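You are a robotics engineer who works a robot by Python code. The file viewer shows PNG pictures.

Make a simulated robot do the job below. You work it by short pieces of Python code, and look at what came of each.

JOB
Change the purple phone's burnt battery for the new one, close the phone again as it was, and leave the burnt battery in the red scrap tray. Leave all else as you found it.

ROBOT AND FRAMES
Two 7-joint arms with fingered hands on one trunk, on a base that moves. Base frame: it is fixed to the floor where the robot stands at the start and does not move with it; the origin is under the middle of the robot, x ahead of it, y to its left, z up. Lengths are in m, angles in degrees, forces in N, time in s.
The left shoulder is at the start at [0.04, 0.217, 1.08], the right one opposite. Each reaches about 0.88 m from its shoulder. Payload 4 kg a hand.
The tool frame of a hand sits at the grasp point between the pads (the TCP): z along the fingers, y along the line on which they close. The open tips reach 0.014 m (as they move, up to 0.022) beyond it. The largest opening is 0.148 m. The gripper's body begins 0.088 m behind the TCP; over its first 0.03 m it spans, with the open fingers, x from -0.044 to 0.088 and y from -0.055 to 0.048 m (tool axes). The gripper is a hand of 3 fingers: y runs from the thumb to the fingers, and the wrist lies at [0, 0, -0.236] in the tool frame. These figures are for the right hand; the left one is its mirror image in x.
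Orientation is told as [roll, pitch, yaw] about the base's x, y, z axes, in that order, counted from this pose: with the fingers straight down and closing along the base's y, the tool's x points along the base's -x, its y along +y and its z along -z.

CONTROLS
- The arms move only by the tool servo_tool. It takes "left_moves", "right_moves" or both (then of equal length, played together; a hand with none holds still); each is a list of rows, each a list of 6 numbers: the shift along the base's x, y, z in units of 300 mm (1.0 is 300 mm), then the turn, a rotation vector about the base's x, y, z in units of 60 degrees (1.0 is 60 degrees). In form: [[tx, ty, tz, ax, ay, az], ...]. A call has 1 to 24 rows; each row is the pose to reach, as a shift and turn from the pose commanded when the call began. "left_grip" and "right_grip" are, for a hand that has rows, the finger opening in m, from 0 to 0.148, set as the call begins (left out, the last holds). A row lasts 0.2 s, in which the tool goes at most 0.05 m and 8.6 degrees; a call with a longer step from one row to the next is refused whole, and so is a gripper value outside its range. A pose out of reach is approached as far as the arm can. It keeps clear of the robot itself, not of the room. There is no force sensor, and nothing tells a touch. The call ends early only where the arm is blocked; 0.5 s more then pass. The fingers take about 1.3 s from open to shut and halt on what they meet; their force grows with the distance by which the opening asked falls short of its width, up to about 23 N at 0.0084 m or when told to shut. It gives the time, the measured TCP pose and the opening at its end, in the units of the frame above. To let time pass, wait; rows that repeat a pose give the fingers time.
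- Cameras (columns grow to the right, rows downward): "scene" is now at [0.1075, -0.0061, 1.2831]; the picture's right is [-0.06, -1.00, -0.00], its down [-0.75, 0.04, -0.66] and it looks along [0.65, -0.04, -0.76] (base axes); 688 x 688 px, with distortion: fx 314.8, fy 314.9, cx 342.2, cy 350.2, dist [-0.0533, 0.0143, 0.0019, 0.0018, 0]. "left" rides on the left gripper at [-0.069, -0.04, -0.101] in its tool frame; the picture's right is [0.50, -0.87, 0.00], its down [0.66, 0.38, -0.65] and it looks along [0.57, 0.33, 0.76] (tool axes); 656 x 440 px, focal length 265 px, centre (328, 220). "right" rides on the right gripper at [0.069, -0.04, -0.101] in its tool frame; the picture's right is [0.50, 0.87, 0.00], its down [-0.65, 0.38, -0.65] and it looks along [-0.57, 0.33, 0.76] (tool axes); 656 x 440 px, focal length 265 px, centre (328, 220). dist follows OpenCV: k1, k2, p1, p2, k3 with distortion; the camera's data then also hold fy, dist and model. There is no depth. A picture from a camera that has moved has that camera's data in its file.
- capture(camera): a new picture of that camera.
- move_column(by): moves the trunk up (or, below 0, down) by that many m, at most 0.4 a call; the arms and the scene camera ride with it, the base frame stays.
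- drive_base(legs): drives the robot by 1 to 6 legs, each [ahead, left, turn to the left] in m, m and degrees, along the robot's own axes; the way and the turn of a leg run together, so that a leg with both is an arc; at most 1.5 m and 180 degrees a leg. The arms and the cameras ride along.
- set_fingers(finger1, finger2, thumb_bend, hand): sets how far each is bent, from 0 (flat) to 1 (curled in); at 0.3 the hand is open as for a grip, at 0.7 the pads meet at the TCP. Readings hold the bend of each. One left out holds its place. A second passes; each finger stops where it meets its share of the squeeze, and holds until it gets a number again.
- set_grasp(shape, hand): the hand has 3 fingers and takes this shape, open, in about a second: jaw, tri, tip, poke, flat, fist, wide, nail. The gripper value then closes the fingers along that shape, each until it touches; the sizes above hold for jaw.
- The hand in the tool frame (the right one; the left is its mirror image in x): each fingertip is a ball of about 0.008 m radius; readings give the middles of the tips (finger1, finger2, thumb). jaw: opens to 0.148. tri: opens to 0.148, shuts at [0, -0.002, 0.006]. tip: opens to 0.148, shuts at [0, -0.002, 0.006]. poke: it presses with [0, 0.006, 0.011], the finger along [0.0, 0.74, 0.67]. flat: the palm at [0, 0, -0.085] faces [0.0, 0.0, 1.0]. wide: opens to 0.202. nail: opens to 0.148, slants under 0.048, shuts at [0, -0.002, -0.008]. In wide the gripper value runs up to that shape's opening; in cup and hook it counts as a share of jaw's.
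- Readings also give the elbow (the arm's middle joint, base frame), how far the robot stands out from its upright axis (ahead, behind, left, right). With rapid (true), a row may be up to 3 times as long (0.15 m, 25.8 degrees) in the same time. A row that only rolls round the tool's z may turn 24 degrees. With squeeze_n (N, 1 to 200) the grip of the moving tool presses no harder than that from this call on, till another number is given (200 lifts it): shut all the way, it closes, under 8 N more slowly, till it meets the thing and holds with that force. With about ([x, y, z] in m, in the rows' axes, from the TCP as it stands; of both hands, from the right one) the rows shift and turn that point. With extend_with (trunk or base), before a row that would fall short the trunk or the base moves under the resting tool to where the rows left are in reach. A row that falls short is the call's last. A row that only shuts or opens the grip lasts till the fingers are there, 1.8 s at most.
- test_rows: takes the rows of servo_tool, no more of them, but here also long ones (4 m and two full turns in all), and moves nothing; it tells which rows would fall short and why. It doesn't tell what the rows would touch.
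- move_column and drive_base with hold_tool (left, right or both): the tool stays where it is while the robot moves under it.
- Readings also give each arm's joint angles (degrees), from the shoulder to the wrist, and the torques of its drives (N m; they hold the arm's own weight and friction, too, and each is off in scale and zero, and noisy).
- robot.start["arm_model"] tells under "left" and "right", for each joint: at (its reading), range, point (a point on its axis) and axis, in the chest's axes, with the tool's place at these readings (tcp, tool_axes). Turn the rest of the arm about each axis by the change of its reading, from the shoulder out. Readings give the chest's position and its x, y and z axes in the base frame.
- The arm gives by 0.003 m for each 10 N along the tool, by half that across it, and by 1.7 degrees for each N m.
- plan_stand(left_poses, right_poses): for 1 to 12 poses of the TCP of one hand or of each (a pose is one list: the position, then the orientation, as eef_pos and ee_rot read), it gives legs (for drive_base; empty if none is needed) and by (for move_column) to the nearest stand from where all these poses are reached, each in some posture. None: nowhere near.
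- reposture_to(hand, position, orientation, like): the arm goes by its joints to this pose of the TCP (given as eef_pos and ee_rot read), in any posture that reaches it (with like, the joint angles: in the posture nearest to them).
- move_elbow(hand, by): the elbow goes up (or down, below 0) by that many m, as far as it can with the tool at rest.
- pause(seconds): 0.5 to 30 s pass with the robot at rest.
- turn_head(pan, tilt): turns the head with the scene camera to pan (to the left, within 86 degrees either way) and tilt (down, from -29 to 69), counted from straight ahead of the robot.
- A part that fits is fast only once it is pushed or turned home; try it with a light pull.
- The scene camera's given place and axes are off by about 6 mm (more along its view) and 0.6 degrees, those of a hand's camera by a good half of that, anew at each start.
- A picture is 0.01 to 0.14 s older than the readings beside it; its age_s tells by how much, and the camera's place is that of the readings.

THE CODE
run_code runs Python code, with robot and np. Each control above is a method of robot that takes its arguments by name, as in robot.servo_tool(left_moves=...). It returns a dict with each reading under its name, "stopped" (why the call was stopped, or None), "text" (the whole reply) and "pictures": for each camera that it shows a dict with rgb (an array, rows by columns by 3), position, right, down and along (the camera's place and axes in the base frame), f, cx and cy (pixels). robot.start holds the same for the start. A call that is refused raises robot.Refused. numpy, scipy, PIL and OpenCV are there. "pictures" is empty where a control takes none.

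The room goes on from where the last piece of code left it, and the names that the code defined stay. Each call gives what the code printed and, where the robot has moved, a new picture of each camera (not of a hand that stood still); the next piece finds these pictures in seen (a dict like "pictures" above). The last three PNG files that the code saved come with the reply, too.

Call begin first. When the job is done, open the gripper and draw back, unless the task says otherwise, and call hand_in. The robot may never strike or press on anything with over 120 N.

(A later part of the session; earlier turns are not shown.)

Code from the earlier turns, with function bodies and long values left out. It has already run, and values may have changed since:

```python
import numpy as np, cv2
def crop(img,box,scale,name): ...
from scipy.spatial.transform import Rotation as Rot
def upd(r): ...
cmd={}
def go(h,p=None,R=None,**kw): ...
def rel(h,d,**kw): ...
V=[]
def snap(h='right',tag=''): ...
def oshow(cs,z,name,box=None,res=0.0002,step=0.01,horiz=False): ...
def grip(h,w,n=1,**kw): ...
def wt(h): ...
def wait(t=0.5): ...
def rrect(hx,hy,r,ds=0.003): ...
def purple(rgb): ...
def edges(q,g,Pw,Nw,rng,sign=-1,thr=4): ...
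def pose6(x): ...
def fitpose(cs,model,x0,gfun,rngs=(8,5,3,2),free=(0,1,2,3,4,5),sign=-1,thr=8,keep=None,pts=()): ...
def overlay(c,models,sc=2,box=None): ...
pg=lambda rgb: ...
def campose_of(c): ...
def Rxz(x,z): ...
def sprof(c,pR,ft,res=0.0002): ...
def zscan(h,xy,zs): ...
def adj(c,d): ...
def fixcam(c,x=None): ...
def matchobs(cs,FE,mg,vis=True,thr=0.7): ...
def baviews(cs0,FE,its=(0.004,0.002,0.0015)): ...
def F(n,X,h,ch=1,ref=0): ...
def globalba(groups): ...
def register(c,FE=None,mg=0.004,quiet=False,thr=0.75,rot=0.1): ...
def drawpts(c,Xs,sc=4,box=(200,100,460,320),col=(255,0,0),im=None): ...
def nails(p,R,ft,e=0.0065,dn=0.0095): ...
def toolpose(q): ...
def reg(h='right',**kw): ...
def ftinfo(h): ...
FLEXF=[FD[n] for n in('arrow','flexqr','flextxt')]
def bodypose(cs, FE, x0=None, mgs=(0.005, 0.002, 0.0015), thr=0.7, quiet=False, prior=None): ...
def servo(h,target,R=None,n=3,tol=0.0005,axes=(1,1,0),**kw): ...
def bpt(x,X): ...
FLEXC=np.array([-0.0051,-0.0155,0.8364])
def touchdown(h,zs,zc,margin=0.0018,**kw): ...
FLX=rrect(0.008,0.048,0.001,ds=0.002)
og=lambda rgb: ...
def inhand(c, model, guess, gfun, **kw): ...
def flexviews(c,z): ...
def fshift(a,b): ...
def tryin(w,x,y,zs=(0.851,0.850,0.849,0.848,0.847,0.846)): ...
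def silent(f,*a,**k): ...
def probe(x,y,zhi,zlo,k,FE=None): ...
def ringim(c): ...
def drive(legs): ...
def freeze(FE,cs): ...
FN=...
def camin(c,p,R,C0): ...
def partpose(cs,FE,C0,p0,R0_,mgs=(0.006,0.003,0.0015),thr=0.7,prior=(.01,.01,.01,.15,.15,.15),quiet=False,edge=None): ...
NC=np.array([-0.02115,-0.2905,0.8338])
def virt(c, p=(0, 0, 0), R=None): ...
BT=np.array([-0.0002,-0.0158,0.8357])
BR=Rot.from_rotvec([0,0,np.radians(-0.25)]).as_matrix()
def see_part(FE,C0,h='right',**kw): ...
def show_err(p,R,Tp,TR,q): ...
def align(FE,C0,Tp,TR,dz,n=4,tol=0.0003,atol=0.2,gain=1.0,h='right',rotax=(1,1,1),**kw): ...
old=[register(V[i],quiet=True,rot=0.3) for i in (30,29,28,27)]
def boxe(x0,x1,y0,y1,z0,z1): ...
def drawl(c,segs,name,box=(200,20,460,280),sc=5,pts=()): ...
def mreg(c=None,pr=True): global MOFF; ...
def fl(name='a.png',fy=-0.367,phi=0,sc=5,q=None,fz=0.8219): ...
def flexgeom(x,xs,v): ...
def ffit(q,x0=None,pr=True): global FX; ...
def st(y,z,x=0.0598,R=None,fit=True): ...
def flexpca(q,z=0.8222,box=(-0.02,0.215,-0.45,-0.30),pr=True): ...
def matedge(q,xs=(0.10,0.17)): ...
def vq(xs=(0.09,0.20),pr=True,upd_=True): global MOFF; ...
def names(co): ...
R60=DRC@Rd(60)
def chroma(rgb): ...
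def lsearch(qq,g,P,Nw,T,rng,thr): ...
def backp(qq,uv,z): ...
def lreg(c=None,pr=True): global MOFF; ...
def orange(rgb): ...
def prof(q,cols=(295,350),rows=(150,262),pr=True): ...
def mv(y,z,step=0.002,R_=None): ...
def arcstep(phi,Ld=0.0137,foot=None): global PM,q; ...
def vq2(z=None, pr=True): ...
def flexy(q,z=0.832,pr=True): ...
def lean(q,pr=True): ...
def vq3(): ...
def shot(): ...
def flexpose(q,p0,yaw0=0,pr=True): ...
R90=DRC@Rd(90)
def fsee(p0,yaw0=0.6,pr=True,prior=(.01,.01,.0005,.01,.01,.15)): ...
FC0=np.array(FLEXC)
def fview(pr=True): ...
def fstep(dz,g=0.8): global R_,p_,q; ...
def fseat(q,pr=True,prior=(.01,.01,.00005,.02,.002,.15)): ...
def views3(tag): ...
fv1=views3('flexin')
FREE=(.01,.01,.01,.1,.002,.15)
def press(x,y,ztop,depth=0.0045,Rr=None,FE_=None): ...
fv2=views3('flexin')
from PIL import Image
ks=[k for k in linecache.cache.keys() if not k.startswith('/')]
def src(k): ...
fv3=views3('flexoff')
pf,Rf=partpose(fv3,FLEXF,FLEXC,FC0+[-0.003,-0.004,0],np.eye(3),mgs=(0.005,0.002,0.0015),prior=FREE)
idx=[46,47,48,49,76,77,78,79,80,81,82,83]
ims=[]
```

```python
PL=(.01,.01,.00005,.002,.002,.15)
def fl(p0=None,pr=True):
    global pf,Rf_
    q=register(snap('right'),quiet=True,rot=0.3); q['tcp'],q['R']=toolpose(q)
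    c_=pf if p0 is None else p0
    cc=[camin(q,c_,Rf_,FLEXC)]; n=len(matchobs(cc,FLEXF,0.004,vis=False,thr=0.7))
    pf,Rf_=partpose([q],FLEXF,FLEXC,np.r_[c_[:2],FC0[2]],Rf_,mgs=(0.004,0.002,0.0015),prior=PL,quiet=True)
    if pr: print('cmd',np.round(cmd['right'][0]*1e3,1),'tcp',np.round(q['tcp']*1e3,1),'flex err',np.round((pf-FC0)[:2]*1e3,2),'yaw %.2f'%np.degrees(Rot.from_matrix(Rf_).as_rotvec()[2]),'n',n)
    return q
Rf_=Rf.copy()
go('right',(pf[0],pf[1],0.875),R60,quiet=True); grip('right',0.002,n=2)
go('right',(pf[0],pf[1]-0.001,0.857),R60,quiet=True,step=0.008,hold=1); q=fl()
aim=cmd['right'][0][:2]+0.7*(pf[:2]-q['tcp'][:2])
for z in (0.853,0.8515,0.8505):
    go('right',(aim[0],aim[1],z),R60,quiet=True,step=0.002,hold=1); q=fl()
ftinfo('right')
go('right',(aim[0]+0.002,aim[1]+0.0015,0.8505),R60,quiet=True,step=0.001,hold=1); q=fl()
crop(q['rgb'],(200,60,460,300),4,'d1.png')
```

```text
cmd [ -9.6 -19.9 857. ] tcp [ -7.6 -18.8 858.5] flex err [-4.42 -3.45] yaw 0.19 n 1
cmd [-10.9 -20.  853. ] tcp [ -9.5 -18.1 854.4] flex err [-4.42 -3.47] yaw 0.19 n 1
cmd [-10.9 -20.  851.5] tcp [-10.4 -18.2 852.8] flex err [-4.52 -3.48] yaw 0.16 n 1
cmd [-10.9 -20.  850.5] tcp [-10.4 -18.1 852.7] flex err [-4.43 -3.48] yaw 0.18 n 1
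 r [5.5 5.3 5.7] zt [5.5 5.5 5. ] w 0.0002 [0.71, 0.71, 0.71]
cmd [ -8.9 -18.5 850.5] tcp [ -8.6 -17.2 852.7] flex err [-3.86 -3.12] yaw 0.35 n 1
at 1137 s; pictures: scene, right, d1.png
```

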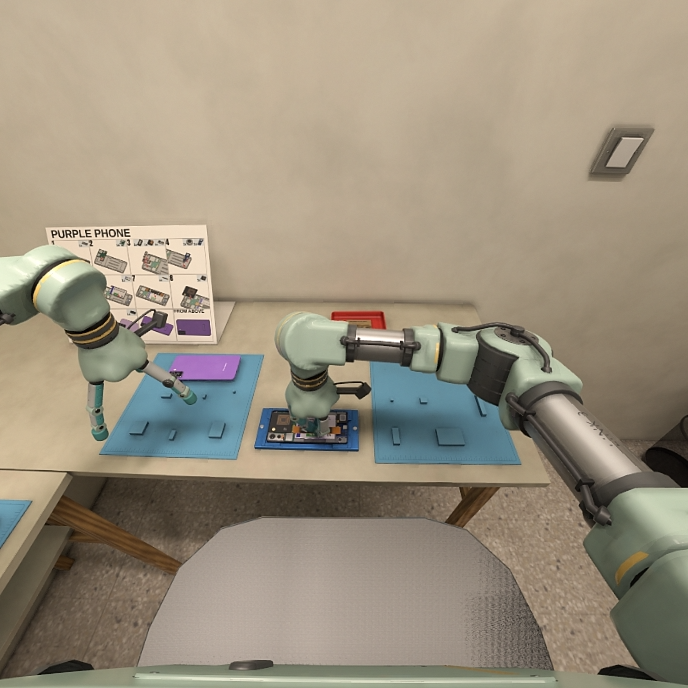

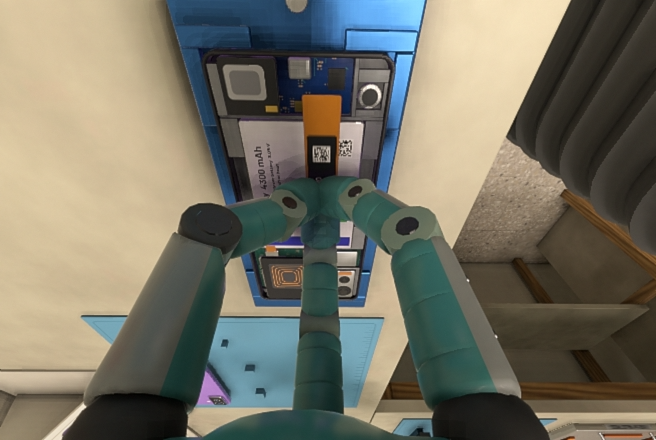

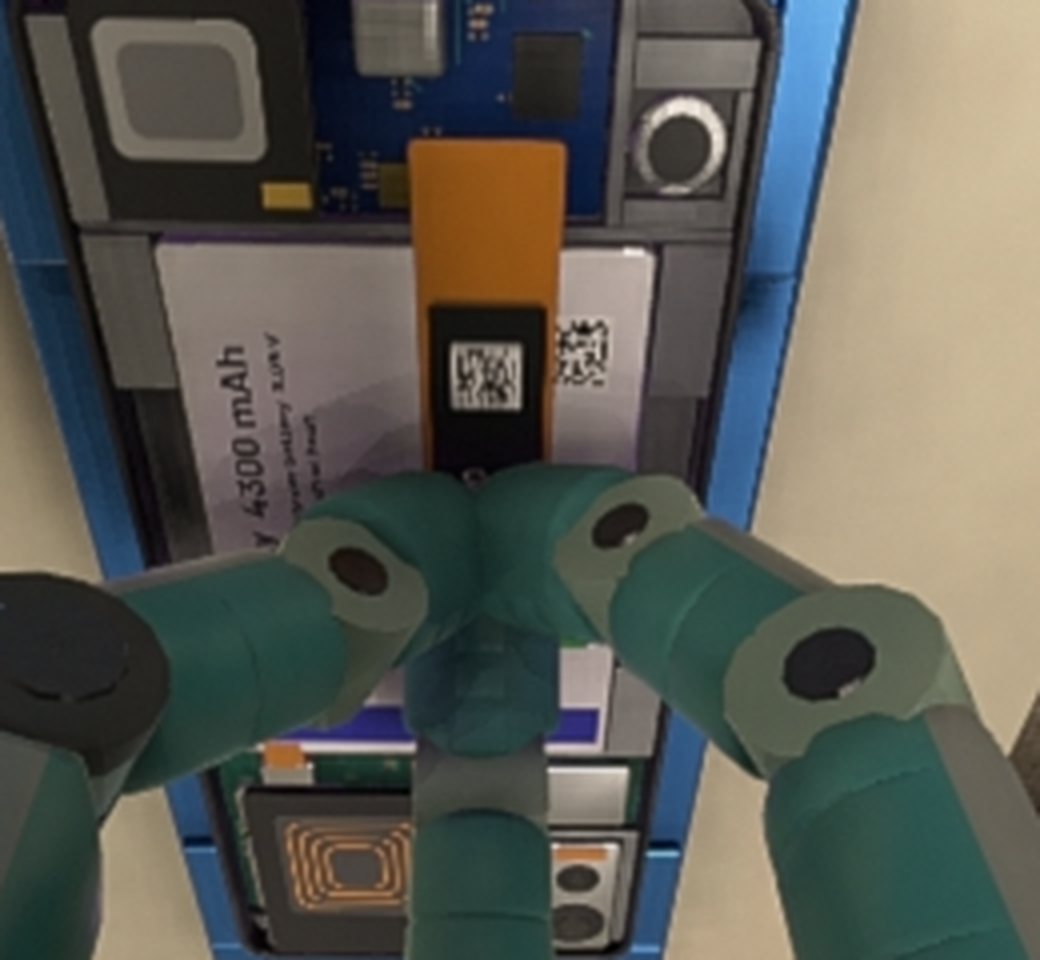

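```python
EDG=(FLX,og,8)
def fl(p0=None,pr=True):
    global pf,Rf_
    q=register(snap('right'),quiet=True,rot=0.3); q['tcp'],q['R']=toolpose(q)
    c_=pf if p0 is None else p0
    pf,Rf_=partpose([q],FLEXF,FLEXC,np.r_[c_[:2],FC0[2]],Rf_,mgs=(0.004,0.002,0.0015),prior=PL,quiet=True,edge=EDG)
    if pr: print('cmd',np.round(cmd['right'][0]*1e3,1),'tcp',np.round(q['tcp']*1e3,1),'flex err',np.round((pf-FC0)[:2]*1e3,2),'yaw %.2f'%np.degrees(Rot.from_matrix(Rf_).as_rotvec()[2]))
    return q
q=fl()
for k in range(6):
    e=(FC0-pf)[:2]+[0,-0.0002]
    if np.abs(e).max()<0.0004: break
    d=0.7*e; d*=min(1,0.0018/np.linalg.norm(d))
    rel('right',(d[0],d[1],0),quiet=True,step=0.001,hold=1); q=fl()
ftinfo('right')
crop(q['rgb'],(200,60,460,300),4,'d2.png')
```

```text
cmd [ -8.9 -18.5 850.5] tcp [ -8.6 -17.2 852.7] flex err [-4.03 -2.92] yaw -0.10
cmd [ -7.4 -17.5 850.5] tcp [ -6.3 -15.8 852.3] flex err [-3.77 -2.71] yaw 0.05
cmd [ -5.9 -16.5 850.5] tcp [ -5.2 -15.2 851.9] flex err [-3.57 -2.64] yaw -0.23
cmd [ -4.4 -15.5 850.5] tcp [ -3.4 -13.9 851.7] flex err [-1.85 -1.47] yaw -0.19
cmd [ -3.1 -14.6 850.5] tcp [ -1.8 -13.8 851.7] flex err [-1.16 -1.31] yaw -0.22
cmd [ -2.3 -13.8 850.5] tcp [ -0.7 -12.3 851.7] flex err [-0.21 -0.01] yaw -0.17
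 r [5.5 5.3 5.7] zt [5.5 5.5 5. ] w 0.0002 [0.71, 0.71, 0.71]
at 1142 s; pictures: scene, right, d2.png
```

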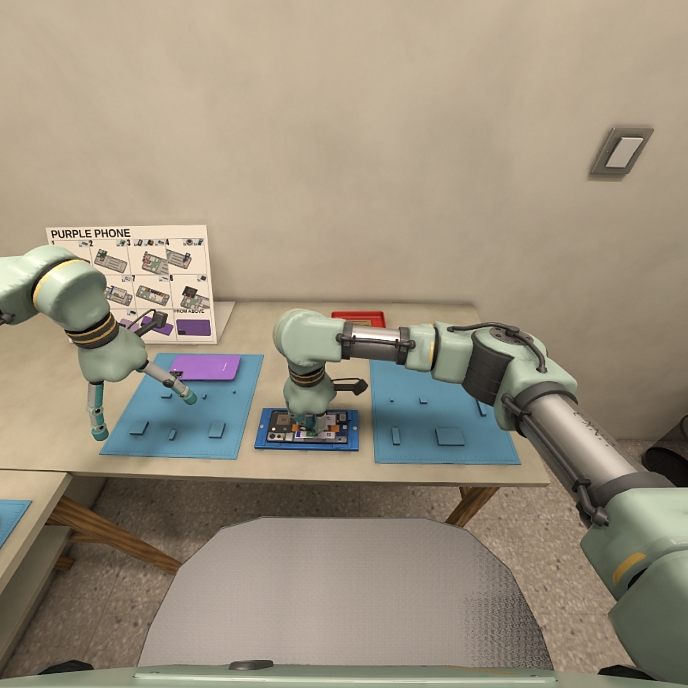

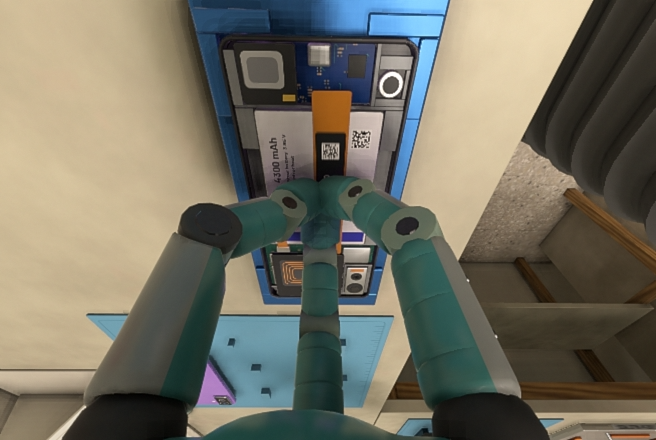

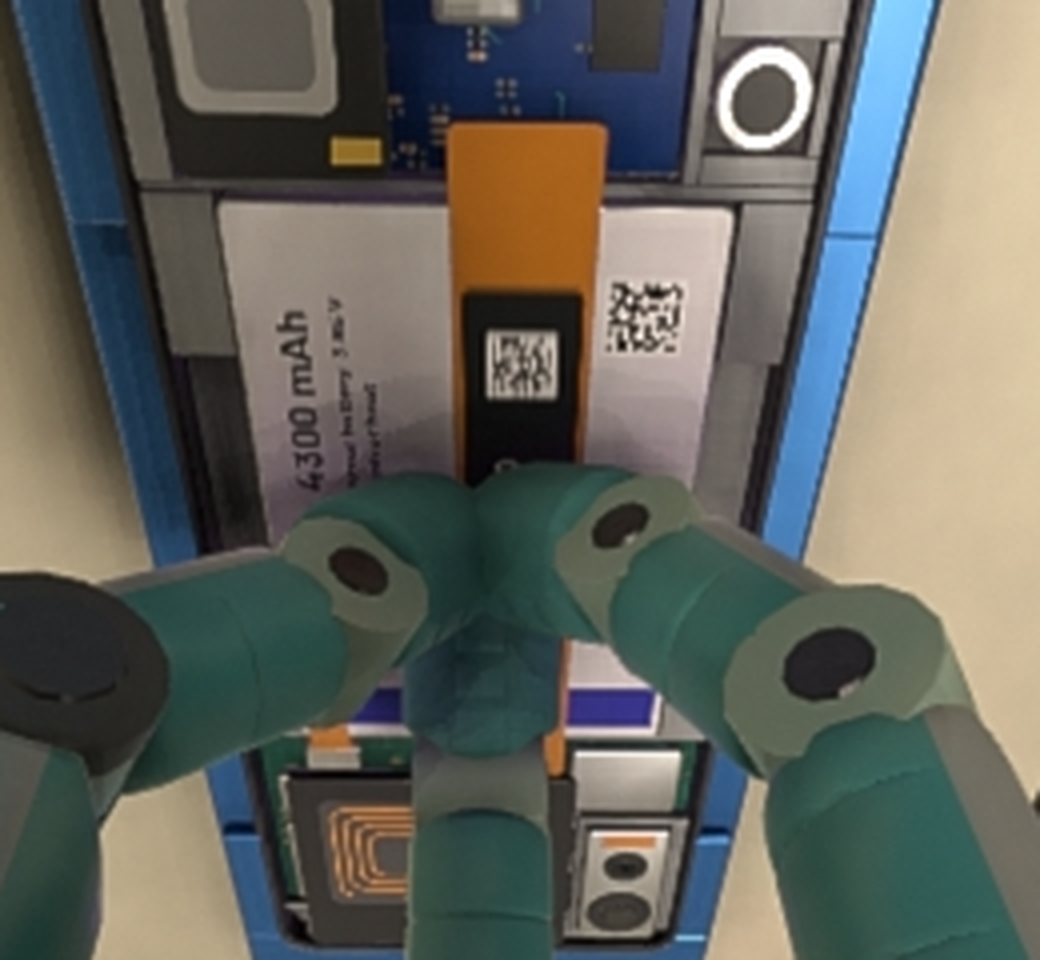

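```python
rel('right',(0,0,0.003),quiet=True,step=0.0015); q=fl()
go('right',(-0.005,-0.016,0.88),R60,quiet=True,step=0.008); grip('right',0.148,n=1)
fv4=views3('flexin'); pf,Rf_=fseat(fv4,prior=FREE)
oshow([old[3],fv4[2]],0.8364,'t4.png',box=(-0.03,0.02,-0.075,0.045),res=0.0001)
```

```text
cmd [ -2.3 -13.8 853.5] tcp [ -1.2 -12.5 853.6] flex err [-0.25  0.04] yaw -0.00
flex err mm [ 0.03 -0.11  0.08] deg [-0.02  0.    0.22]
at 1152 s; pictures: scene, right, t4.png
```

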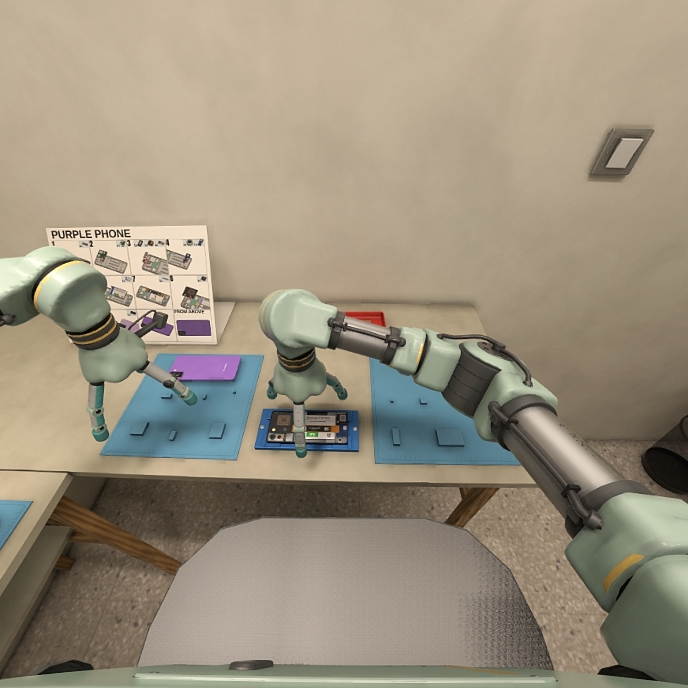

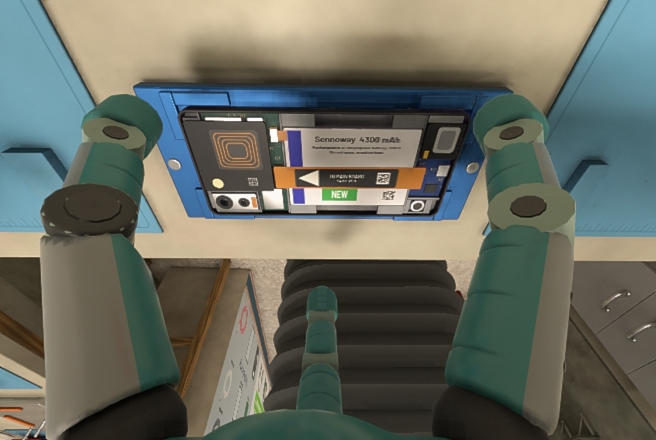

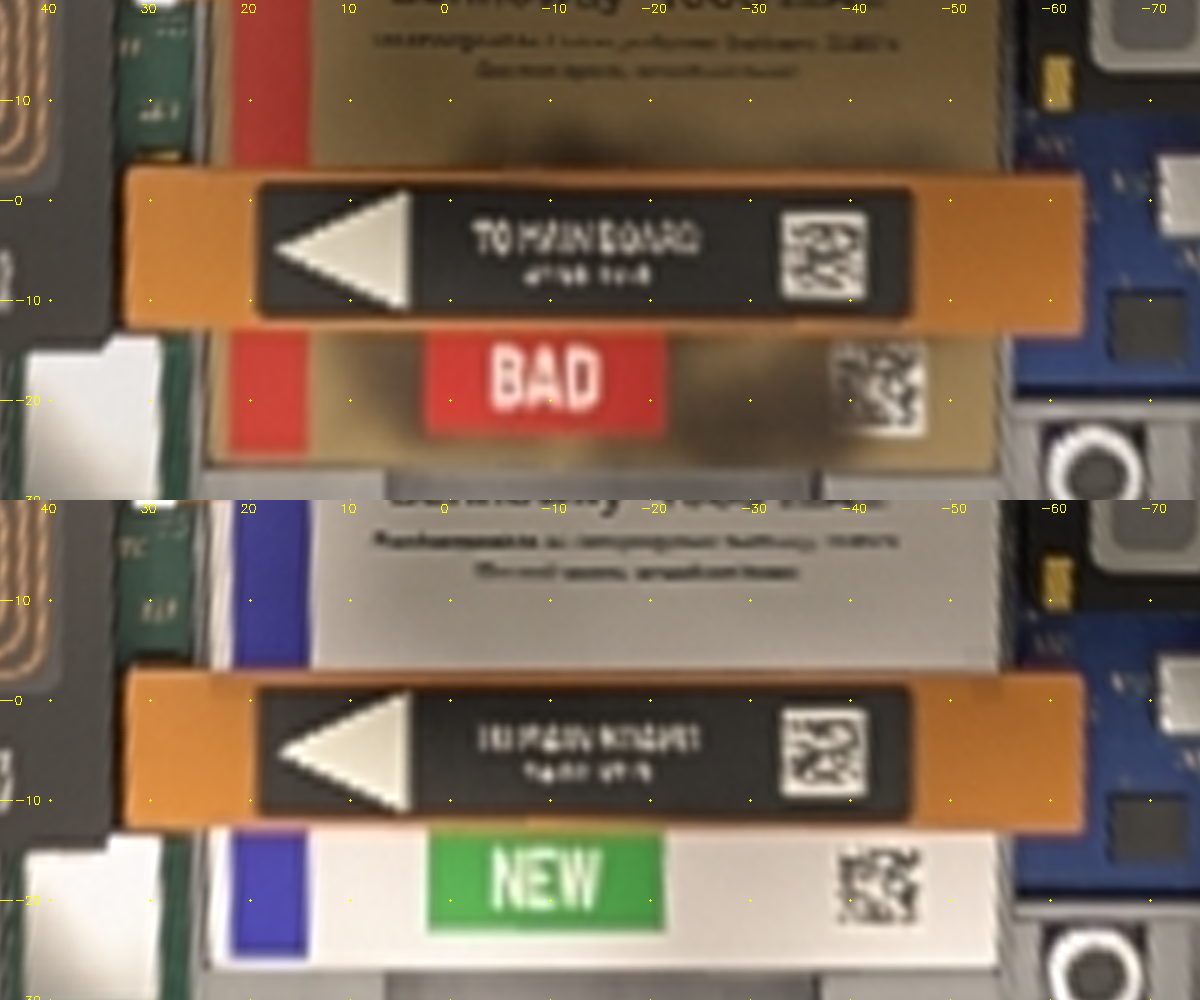

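```python
go('right',(-0.005,-0.016,0.875),R60,quiet=True); grip('right',0.002,n=2)
def press2(x,y,ztop,depth=0.0075,Rr=None,FE_=None,hold=5):
    Rr=R60 if Rr is None else Rr; zt=ztop+0.0162
    go('right',(x,y,zt+0.004),Rr,quiet=True,step=0.01,hold=1)
    q=reg('right',rot=0.3,FE=FE_); off=q['tcp']-cmd['right'][0]
    if np.abs(off).max()>0.004: off=np.zeros(3)
    P=np.array([x,y,zt])-off*0.8
    go('right',P+[0,0,0.001],Rr,quiet=True,step=0.002); go('right',P-[0,0,depth],Rr,quiet=True,step=0.0015,hold=hold)
    q=reg('right',rot=0.3,FE=FE_); ftinfo('right'); print('force est %.0f N'%((q['tcp'][2]-cmd['right'][0][2]-off[2])*3300))
    go('right',P+[0,0,0.001],Rr,quiet=True,step=0.002); go('right',P+[0,0,0.007],Rr,quiet=True,step=0.004)
    return q
qa=press2(-0.0051,0.020,0.8364)
qb=press2(-0.0051,-0.052,0.8364)
qc=press2(-0.0051,-0.0155,0.8364)
go('right',(-0.005,-0.016,0.88),R60,quiet=True); grip('right',0.148,n=1)
fv5=views3('flexin'); pf,Rf_=fseat(fv5,prior=FREE)
```

```text
cmd [ -5.1  20.  856.6] reg tcp [ -3.8  19.1 857.4] [-0.1 -0.1 60.3] meas [ -3.7  19.6 855.9]
cmd [ -6.1  20.7 844.5] reg tcp [ -5.3  21.2 853. ] [-0.1 -0.4 60.1] meas [ -4.7  20.9 852.3]
 r [5.5 4.9 6.9] zt [6.6 6.  6.2] w 0.0 [0.71, 0.71, 0.7]
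force est 25 N
cmd [ -5.1 -52.  856.6] reg tcp [ -3.9 -50.8 857. ] [-0.5  0.1 60.1] meas [ -4.3 -52.3 855.7]
cmd [ -6.  -52.9 844.8] reg tcp [ -5.1 -51.3 852.8] [-0.4  0.1 60.1] meas [ -5.3 -52.5 852.2]
 r [5.5 4.9 6.9] zt [6.6 6.  6.2] w 0.0 [0.71, 0.71, 0.7]
force est 25 N
cmd [ -5.1 -15.5 856.6] reg tcp [ -5.4 -13.5 857. ] [-0.4  0.2 60.1] meas [ -5.2 -14.5 857. ]
cmd [ -4.9 -17.1 844.7] reg tcp [ -3.6 -15.8 852.8] [-0.5 -0.1 60.2] meas [ -2.6 -16.7 851.9]
 r [5.5 4.9 6.9] zt [6.6 6.  6.2] w 0.0 [0.71, 0.71, 0.7]
force est 25 N
flex err mm [ 0.03 -0.09  0.01] deg [0.09 0.   0.15]
at 1190 s; pictures: scene
```

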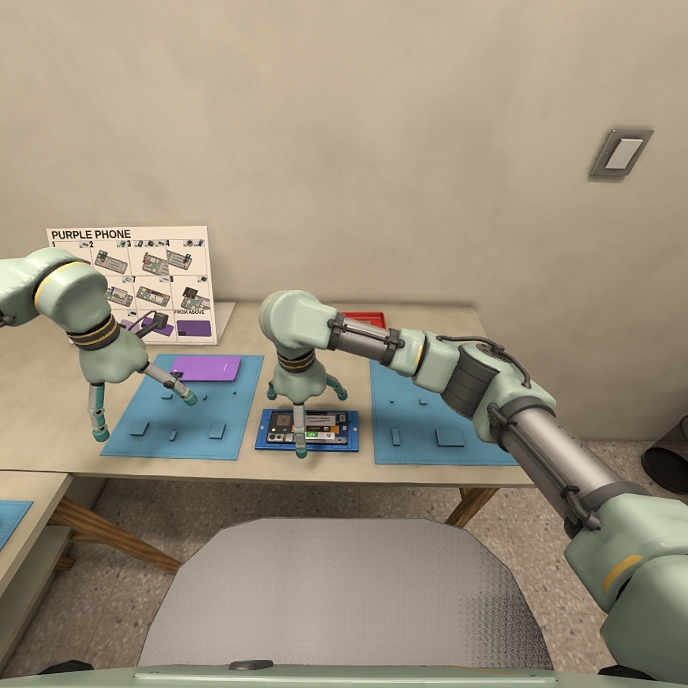

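```python
go('right',(-0.0095,-0.0168,0.875),R90,quiet=True)
upd(robot.set_grasp(shape='nail',hand='right')); grip('right',0.036,n=1)
go('right',(-0.0095,-0.0168,0.845),R90,quiet=True,hold=2,step=0.012)
q=servo('right',(-0.009,-0.016,0),rot=0.3,n=2); aim=cmd['right'][0][:2].copy()
for z in (0.839,0.836,0.834):
    go('right',(aim[0],aim[1],z),R90,quiet=True,hold=1,step=0.003); q=reg('right',rot=0.3)
P1=(.01,.01,.0005,.01,.002,.15)
fseat(q,prior=P1); T=[q]
grip('right',0.0,2,squeeze_n=5); wait(1); q=reg(rot=0.3); ftinfo('right'); fseat(q,prior=P1); T.append(q)
Image.fromarray(np.hstack([np.array(Image.fromarray(c_['rgb']).crop((210,60,440,310)).resize((690,750),Image.LANCZOS)) for c_ in T])).save('t5.png')
```

```text
cmd [ -9.5 -16.8 845. ] reg tcp [ -8.8 -14.3 845.6] [-0.1  0.5 90.1] meas [ -8.7 -16.1 845.4]
cmd [ -9.7 -18.5 845. ] reg tcp [ -8.8 -16.6 845.9] [-0.1  0.5 90.1] meas [ -9.1 -17.6 846.5]
cmd [ -9.9 -17.9 839. ] reg tcp [ -9.5 -16.  840.5] [ 0.1  1.  90.2] meas [ -9.4 -18.2 838.9]
cmd [ -9.9 -17.9 836. ] reg tcp [ -9.3 -16.  837.9] [ 0.   0.9 90.2] meas [ -9.2 -15.8 835.7]
cmd [ -9.9 -17.9 834. ] reg tcp [-10.1 -16.6 836.7] [-0.1  0.9 90.1] meas [ -9.6 -17.4 836.1]
flex err mm [-0.1   0.11  0.25] deg [ 0.26  0.   -0.01]
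cmd [ -9.9 -17.9 834. ] reg tcp [-10.1 -17.1 836.3] [-0.2  0.6 90.1] meas [ -8.3 -19.4 835.4]
 r [11.8 18.7 19.1] zt [-7.7 -9.  -7.6] w 0.0186 [0.73, 0.7, 0.57]
flex err mm [0.36 0.51 0.37] deg [0.53 0.   3.72]
at 1202 s; pictures: scene, right, t5.png
```

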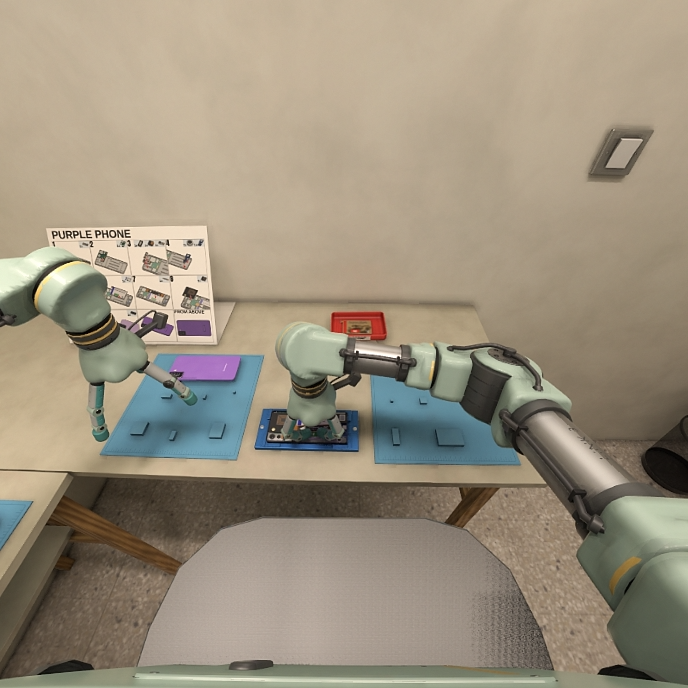

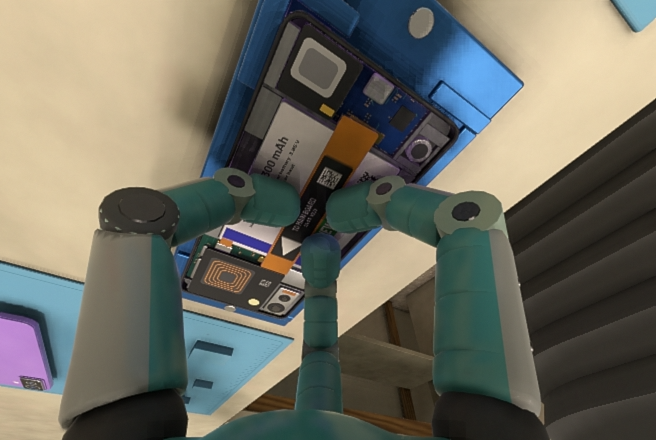

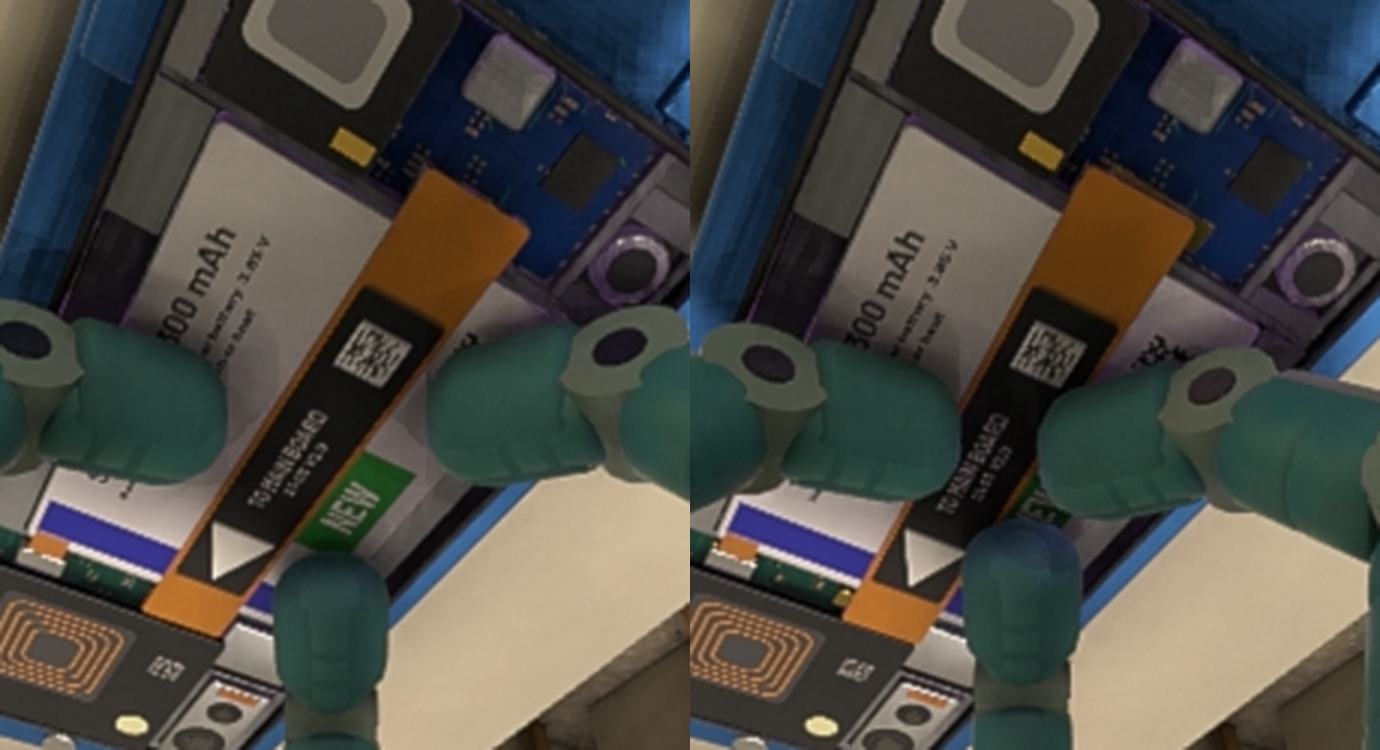

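```python
print('orig same yaws'); fseat(old[:3],prior=FREE)
for n_,f_ in (('fv1',fv1),('fv2',fv2),('fv4',fv4),('fv5',fv5)):
    print(n_); fseat(f_,prior=FREE)
print('battery')
for n_,f_ in (('fv1',fv1),('fv2',fv2),('fv3',fv3),('fv4',fv4),('fv5',fv5)):
    partpose(f_,FN,NC,BT,BR,mgs=(0.003,0.0015))
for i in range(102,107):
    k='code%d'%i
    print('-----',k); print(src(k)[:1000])
```

```text
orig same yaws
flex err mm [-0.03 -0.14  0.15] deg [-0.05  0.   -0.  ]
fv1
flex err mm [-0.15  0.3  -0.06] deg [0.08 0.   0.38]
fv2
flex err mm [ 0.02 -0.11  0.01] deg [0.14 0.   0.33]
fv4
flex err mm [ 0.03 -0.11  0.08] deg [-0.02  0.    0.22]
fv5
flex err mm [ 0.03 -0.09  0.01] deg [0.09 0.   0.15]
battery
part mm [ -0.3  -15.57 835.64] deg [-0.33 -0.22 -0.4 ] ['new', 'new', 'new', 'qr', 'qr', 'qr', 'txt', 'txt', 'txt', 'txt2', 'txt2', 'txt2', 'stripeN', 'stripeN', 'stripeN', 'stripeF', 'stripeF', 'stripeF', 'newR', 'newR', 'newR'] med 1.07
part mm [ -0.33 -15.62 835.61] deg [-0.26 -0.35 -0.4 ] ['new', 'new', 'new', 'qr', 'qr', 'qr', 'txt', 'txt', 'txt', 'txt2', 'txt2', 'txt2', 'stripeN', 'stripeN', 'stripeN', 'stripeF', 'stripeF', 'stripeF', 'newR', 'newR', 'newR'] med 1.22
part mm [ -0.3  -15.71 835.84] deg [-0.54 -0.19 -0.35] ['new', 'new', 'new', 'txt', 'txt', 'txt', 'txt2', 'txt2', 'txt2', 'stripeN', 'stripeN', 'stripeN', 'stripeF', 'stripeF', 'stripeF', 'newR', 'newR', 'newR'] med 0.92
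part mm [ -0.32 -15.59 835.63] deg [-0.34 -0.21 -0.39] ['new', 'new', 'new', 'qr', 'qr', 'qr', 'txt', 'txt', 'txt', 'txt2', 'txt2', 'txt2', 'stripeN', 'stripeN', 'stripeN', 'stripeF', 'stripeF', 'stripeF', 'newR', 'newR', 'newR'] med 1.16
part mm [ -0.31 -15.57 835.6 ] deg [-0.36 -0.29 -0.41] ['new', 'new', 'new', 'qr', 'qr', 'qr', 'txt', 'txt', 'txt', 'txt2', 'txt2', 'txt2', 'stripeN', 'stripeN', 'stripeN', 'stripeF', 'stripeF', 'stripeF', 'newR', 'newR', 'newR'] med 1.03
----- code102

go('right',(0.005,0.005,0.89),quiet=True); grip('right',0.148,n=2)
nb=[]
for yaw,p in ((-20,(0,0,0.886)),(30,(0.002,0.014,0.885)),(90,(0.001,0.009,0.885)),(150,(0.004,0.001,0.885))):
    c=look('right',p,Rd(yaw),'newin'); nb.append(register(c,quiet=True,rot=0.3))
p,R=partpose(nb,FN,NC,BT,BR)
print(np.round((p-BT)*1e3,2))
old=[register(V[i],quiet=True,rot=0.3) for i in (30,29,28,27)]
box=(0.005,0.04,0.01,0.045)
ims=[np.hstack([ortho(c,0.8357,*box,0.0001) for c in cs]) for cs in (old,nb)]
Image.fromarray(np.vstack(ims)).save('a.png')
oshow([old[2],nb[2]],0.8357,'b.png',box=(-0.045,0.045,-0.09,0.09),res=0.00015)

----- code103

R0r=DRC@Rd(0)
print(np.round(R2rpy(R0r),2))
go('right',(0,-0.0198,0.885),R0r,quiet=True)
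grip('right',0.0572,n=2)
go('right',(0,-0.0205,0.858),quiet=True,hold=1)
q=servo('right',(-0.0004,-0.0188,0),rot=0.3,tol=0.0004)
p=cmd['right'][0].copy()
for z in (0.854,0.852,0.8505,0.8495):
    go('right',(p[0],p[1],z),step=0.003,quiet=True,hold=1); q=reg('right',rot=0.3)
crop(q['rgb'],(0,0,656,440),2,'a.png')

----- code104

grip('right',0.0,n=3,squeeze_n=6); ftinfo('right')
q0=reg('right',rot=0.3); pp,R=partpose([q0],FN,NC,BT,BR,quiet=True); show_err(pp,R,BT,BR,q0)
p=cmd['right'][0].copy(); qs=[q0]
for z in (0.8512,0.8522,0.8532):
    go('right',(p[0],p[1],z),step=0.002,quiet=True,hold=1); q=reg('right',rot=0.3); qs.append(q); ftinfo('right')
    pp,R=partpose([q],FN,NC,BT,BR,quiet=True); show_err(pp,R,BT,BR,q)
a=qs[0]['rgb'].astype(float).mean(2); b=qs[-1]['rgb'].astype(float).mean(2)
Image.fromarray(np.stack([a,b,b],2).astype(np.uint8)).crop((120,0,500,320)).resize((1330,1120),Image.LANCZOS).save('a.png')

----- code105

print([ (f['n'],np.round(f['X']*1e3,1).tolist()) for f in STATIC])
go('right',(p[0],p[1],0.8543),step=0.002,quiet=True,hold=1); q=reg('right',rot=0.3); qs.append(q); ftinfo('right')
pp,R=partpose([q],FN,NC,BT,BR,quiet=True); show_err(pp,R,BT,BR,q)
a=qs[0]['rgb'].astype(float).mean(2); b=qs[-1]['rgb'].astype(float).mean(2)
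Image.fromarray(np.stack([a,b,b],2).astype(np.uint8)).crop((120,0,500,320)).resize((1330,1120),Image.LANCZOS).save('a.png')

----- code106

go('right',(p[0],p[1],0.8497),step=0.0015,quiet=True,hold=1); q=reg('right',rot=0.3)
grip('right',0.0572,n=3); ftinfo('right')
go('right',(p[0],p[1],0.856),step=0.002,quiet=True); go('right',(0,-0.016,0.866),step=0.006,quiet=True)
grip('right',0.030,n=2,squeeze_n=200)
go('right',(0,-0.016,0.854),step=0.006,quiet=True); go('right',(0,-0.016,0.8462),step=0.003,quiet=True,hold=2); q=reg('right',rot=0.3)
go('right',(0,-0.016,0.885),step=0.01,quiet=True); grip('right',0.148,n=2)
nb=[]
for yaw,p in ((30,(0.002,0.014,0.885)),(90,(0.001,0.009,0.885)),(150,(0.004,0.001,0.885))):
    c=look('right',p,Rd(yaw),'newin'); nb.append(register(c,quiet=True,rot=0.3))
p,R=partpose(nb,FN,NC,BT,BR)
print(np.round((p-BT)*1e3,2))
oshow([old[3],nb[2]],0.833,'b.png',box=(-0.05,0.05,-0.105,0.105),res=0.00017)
at 1202 s; pictures: none, as the robot has not moved
```

```python
pf,Rf_=partpose([q],FLEXF,FLEXC,FC0,Rot.from_euler('z',3.7,degrees=True).as_matrix(),mgs=(0.003,0.0015),prior=PL)
grip('right',0.0,2,squeeze_n=2.5); ftinfo('right')
go('right',(aim[0],aim[1],0.8355),R90,quiet=True,hold=1,step=0.001); q=fl(); ftinfo('right')
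for k in range(3):
    yw=Rot.from_matrix(Rf_).as_rotvec()[2]; e=(FC0-pf)[:2]
    if abs(np.degrees(yw))<0.5 and np.abs(e).max()<0.0006: break
    dR=Rot.from_rotvec([0,0,-yw*0.9]).as_matrix(); off=pf-q['tcp']; d=0.7*np.r_[e,0]-(dR@off-off)
    go('right',cmd['right'][0]+d*[1,1,0],dR@cmd['right'][1],quiet=True,hold=1,step=0.001,astep=1.5); Rf_=dR@Rf_; q=fl(); ftinfo('right')
crop(q['rgb'],(200,60,460,320),4,'t6.png')
```

```text
part mm [ -4.91 -14.64 836.41] deg [0.11 0.   3.67] ['arrow', 'flexqr', 'flextxt'] med 0.88
 r [12.5 16.5 18.4] zt [-9.1 -9.1 -9.1] w 0.0174 [0.73, 0.71, 0.57]
cmd [ -9.9 -17.9 835.5] tcp [-10.  -17.  836.2] flex err [-0.28  1.33] yaw 2.83
 r [12.5 16.5 18.4] zt [-9.1 -9.1 -9.1] w 0.0171 [0.73, 0.71, 0.57]
cmd [ -9.8 -18.6 835.5] tcp [-10.3 -18.3 836.7] flex err [-0.7   0.01] yaw 0.06
 r [12.5 16.5 18.4] zt [-9.1 -9.1 -9.1] w 0.0171 [0.73, 0.71, 0.57]
cmd [ -9.3 -18.6 835.5] tcp [ -9.3 -18.6 836.2] flex err [ 0.48 -0.47] yaw 0.05
 r [12.5 16.5 18.4] zt [-9.1 -9.1 -9.1] w 0.0171 [0.73, 0.71, 0.57]
at 1204 s; pictures: scene, t6.png
```

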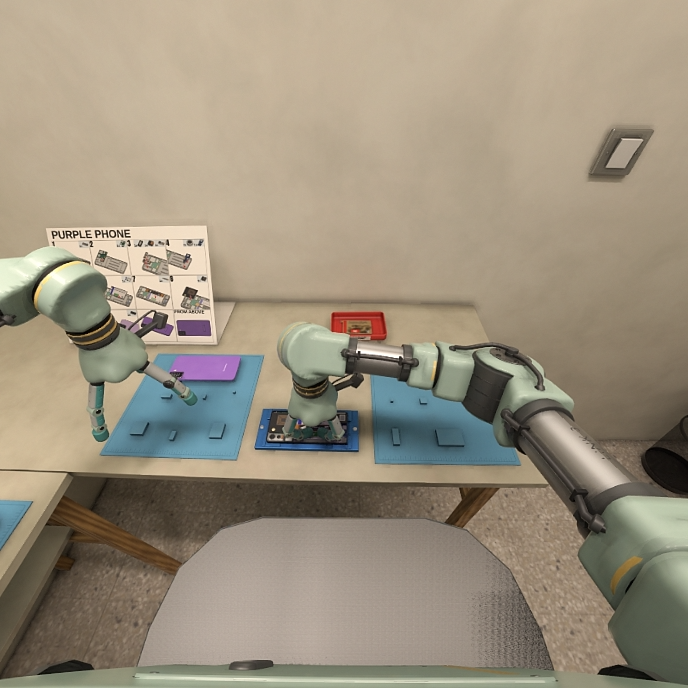

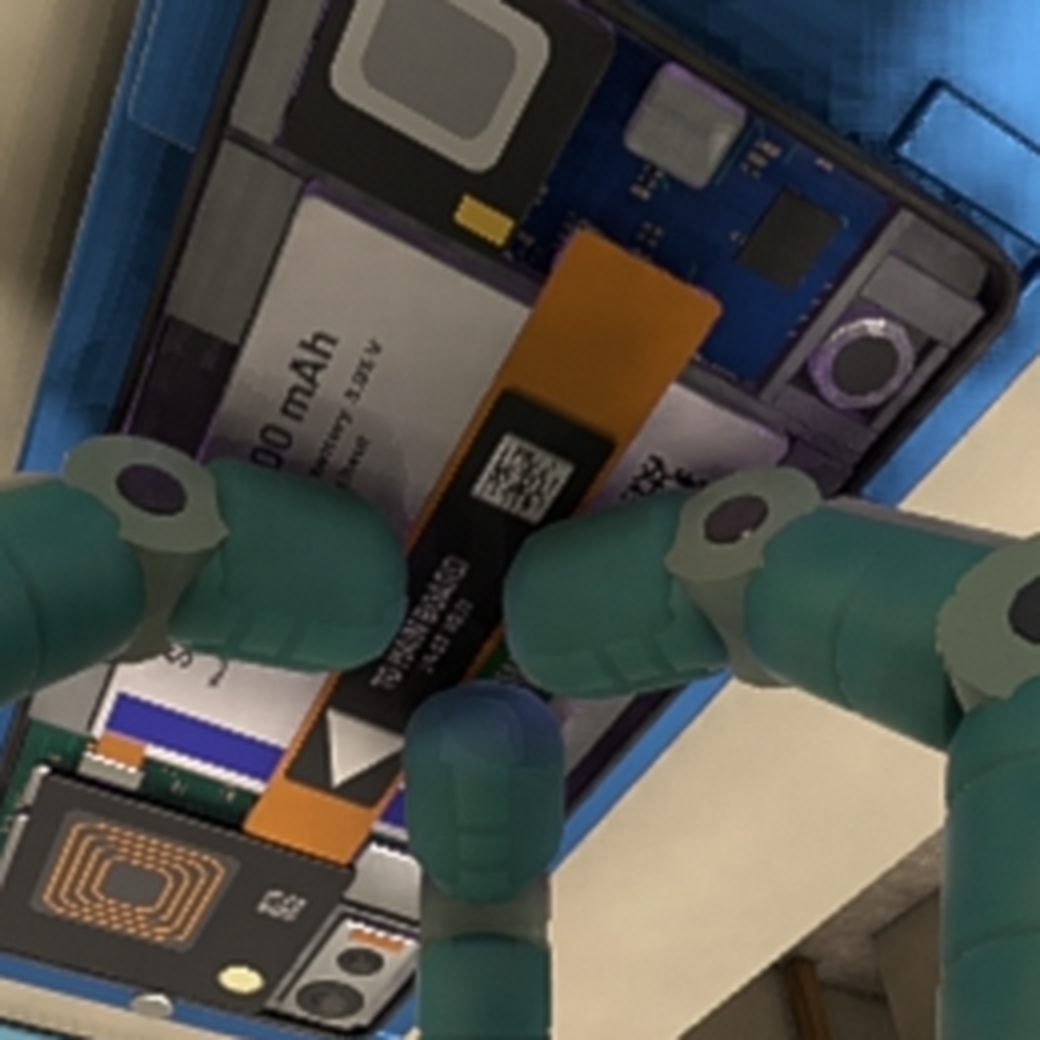

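```python
grip('right',0.0,n=2,squeeze_n=1.2); grip('right',0.036,n=3); q=fl()
rel('right',(0,0,0.004),quiet=True,step=0.002); rel('right',(0,0,0.04),quiet=True,step=0.008)
upd(robot.set_grasp(shape='jaw',hand='right')); grip('right',0.148,n=1,squeeze_n=200)
fv6=views3('flexin'); pf,Rf_=fseat(fv6,prior=FREE)
go('right',(-0.005,-0.016,0.875),R60,quiet=True); grip('right',0.002,n=2)
go('right',(-0.006,-0.017,0.857),R60,quiet=True,step=0.008,hold=1); q=fl()
aim=cmd['right'][0][:2]+0.8*(FC0[:2]-q['tcp'][:2])
for z in (0.853,0.852,0.851,0.850,0.849,0.848,0.847):
    go('right',(aim[0],aim[1],z),R60,quiet=True,step=0.002,hold=1); q=fl()
```

```text
cmd [ -9.3 -18.6 835.5] tcp [ -9.2 -18.8 837.5] flex err [ 0.42 -2.35] yaw 0.17
flex err mm [ 0.94 -3.25  0.05] deg [-0.1  -0.    1.01]
cmd [ -6. -17. 857.] tcp [ -6.3 -16.3 858.5] flex err [ 0.83 -3.1 ] yaw 0.49
cmd [ -5.1 -16.3 853. ] tcp [ -5.7 -15.1 854.2] flex err [ 0.85 -3.07] yaw 0.41
cmd [ -5.1 -16.3 852. ] tcp [ -5.7 -15.2 853.1] flex err [ 0.9  -3.09] yaw 0.37
cmd [ -5.1 -16.3 851. ] tcp [ -5.7 -15.2 852.8] flex err [ 0.95 -2.98] yaw 0.39
cmd [ -5.1 -16.3 850. ] tcp [ -5.7 -15.2 852.8] flex err [ 0.95 -2.98] yaw 0.41
cmd [ -5.1 -16.3 849. ] tcp [ -5.8 -15.2 852.7] flex err [ 1.05 -2.97] yaw 0.29
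cmd [ -5.1 -16.3 848. ] tcp [ -5.8 -15.2 852.7] flex err [ 1.02 -2.93] yaw 0.35
cmd [ -5.1 -16.3 847. ] tcp [ -5.9 -15.1 852.6] flex err [ 1.01 -2.9 ] yaw 0.40
at 1232 s; pictures: scene, right
```

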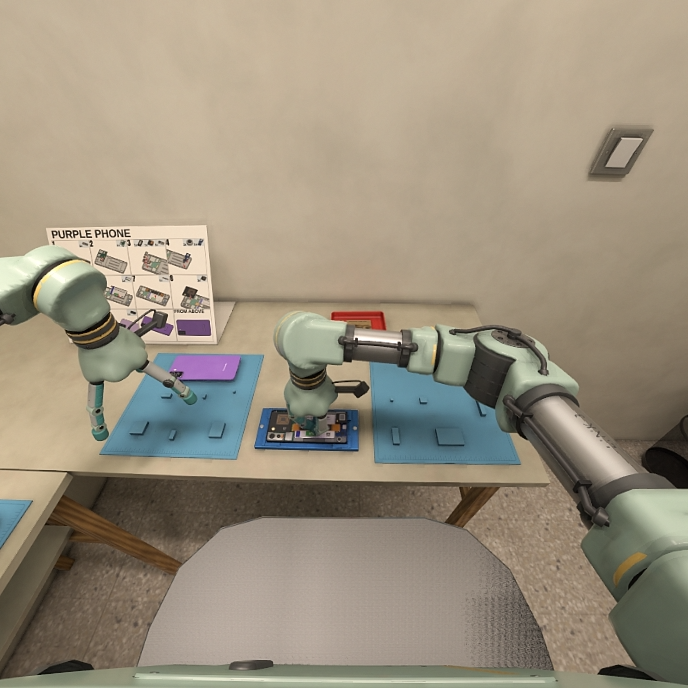

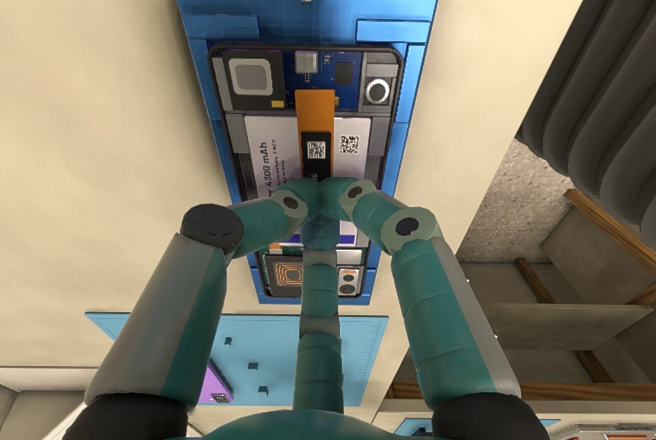

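```python
go('right',(aim[0],aim[1],0.8505),R60,quiet=True,step=0.002,hold=1); q=fl()
for k in range(9):
    e=(FC0-pf)[:2]
    if np.abs(e).max()<0.0003: break
    d=e*0.0007/np.linalg.norm(e)
    rel('right',(d[0],d[1],0),quiet=True,step=0.001,hold=1); q=fl()
```

```text
cmd [ -5.1 -16.3 850.5] tcp [ -5.7 -15.  852.7] flex err [ 1.12 -2.8 ] yaw 0.39
cmd [ -5.3 -15.7 850.5] tcp [ -5.7 -15.  852.8] flex err [ 1.07 -2.78] yaw 0.49
cmd [ -5.6 -15.  850.5] tcp [ -5.6 -15.  852.8] flex err [ 1.07 -2.79] yaw 0.47
cmd [ -5.8 -14.4 850.5] tcp [ -5.6 -14.2 852.8] flex err [ 1.2  -2.02] yaw 0.37
cmd [ -6.2 -13.8 850.5] tcp [ -5.9 -13.2 852.9] flex err [ 0.75 -1.08] yaw 0.21
cmd [ -6.6 -13.2 850.5] tcp [ -6.3 -12.4 853. ] flex err [ 0.25 -0.23] yaw 0.29
at 1235 s; pictures: scene
```

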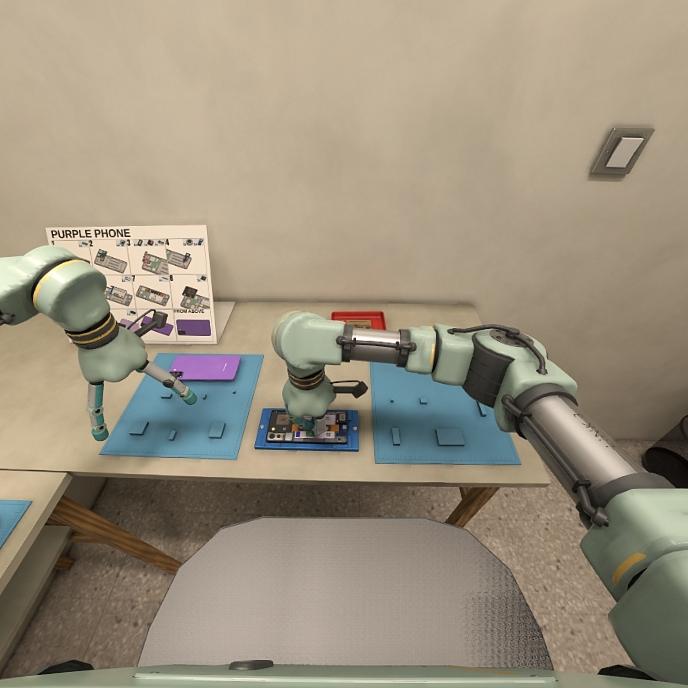

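```python
a0=cmd['right'][0][:2].copy()
for z in (0.8495,0.8485,0.8475,0.8465,0.845,0.8435):
    go('right',(a0[0],a0[1],z),R60,quiet=True,step=0.002,hold=2); q=fl()
for z in (0.848,0.8505):
    go('right',(a0[0],a0[1],z),R60,quiet=True,step=0.002,hold=1); q=fl()
```

```text
cmd [ -6.6 -13.2 849.5] tcp [ -6.5 -12.  852.9] flex err [0.   0.16] yaw 0.36
cmd [ -6.6 -13.2 848.5] tcp [ -6.5 -11.9 852.8] flex err [0.03 0.15] yaw 0.29
cmd [ -6.6 -13.2 847.5] tcp [ -6.5 -11.9 852.8] flex err [0.04 0.15] yaw 0.28
cmd [ -6.6 -13.2 846.5] tcp [ -6.5 -11.9 852.7] flex err [0.02 0.15] yaw 0.32
cmd [ -6.6 -13.2 845. ] tcp [ -6.7 -12.1 852.5] flex err [-0.08  0.13] yaw 0.46
cmd [ -6.6 -13.2 843.5] tcp [ -6.8 -11.9 852.4] flex err [-0.08  0.3 ] yaw 0.45
cmd [ -6.6 -13.2 848. ] tcp [ -6.6 -12.  852.6] flex err [-0.06  0.22] yaw 0.43
cmd [ -6.6 -13.2 850.5] tcp [ -7.2 -12.5 852.9] flex err [-0.07  0.26] yaw 0.48
at 1241 s; pictures: scene
```

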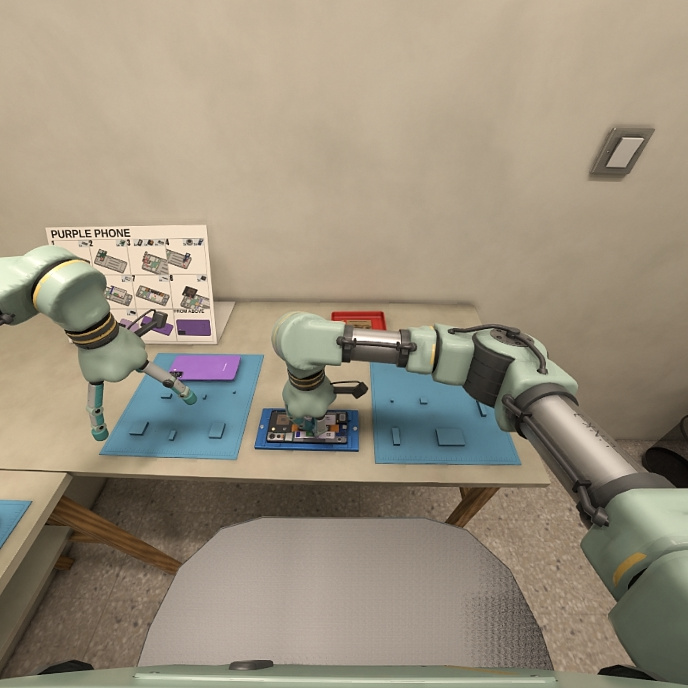

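```python
for k in range(5):
    rel('right',(0.0002,-0.0008,0),quiet=True,step=0.001,hold=1); q=fl()
```

```text
cmd [ -6.4 -14.  850.5] tcp [ -7.5 -12.7 852.9] flex err [-0.01  0.22] yaw 0.38
cmd [ -6.2 -14.8 850.5] tcp [ -7.3 -13.  852.8] flex err [-0.03  0.13] yaw 0.43
cmd [ -6.  -15.6 850.5] tcp [ -6.7 -14.  852.8] flex err [0.   0.26] yaw 0.41
cmd [ -5.8 -16.4 850.5] tcp [ -6.7 -14.1 852.8] flex err [0.01 0.17] yaw 0.38
cmd [ -5.6 -17.2 850.5] tcp [ -6.2 -15.2 852.8] flex err [0.03 0.15] yaw 0.31
at 1243 s; pictures: scene, right
```

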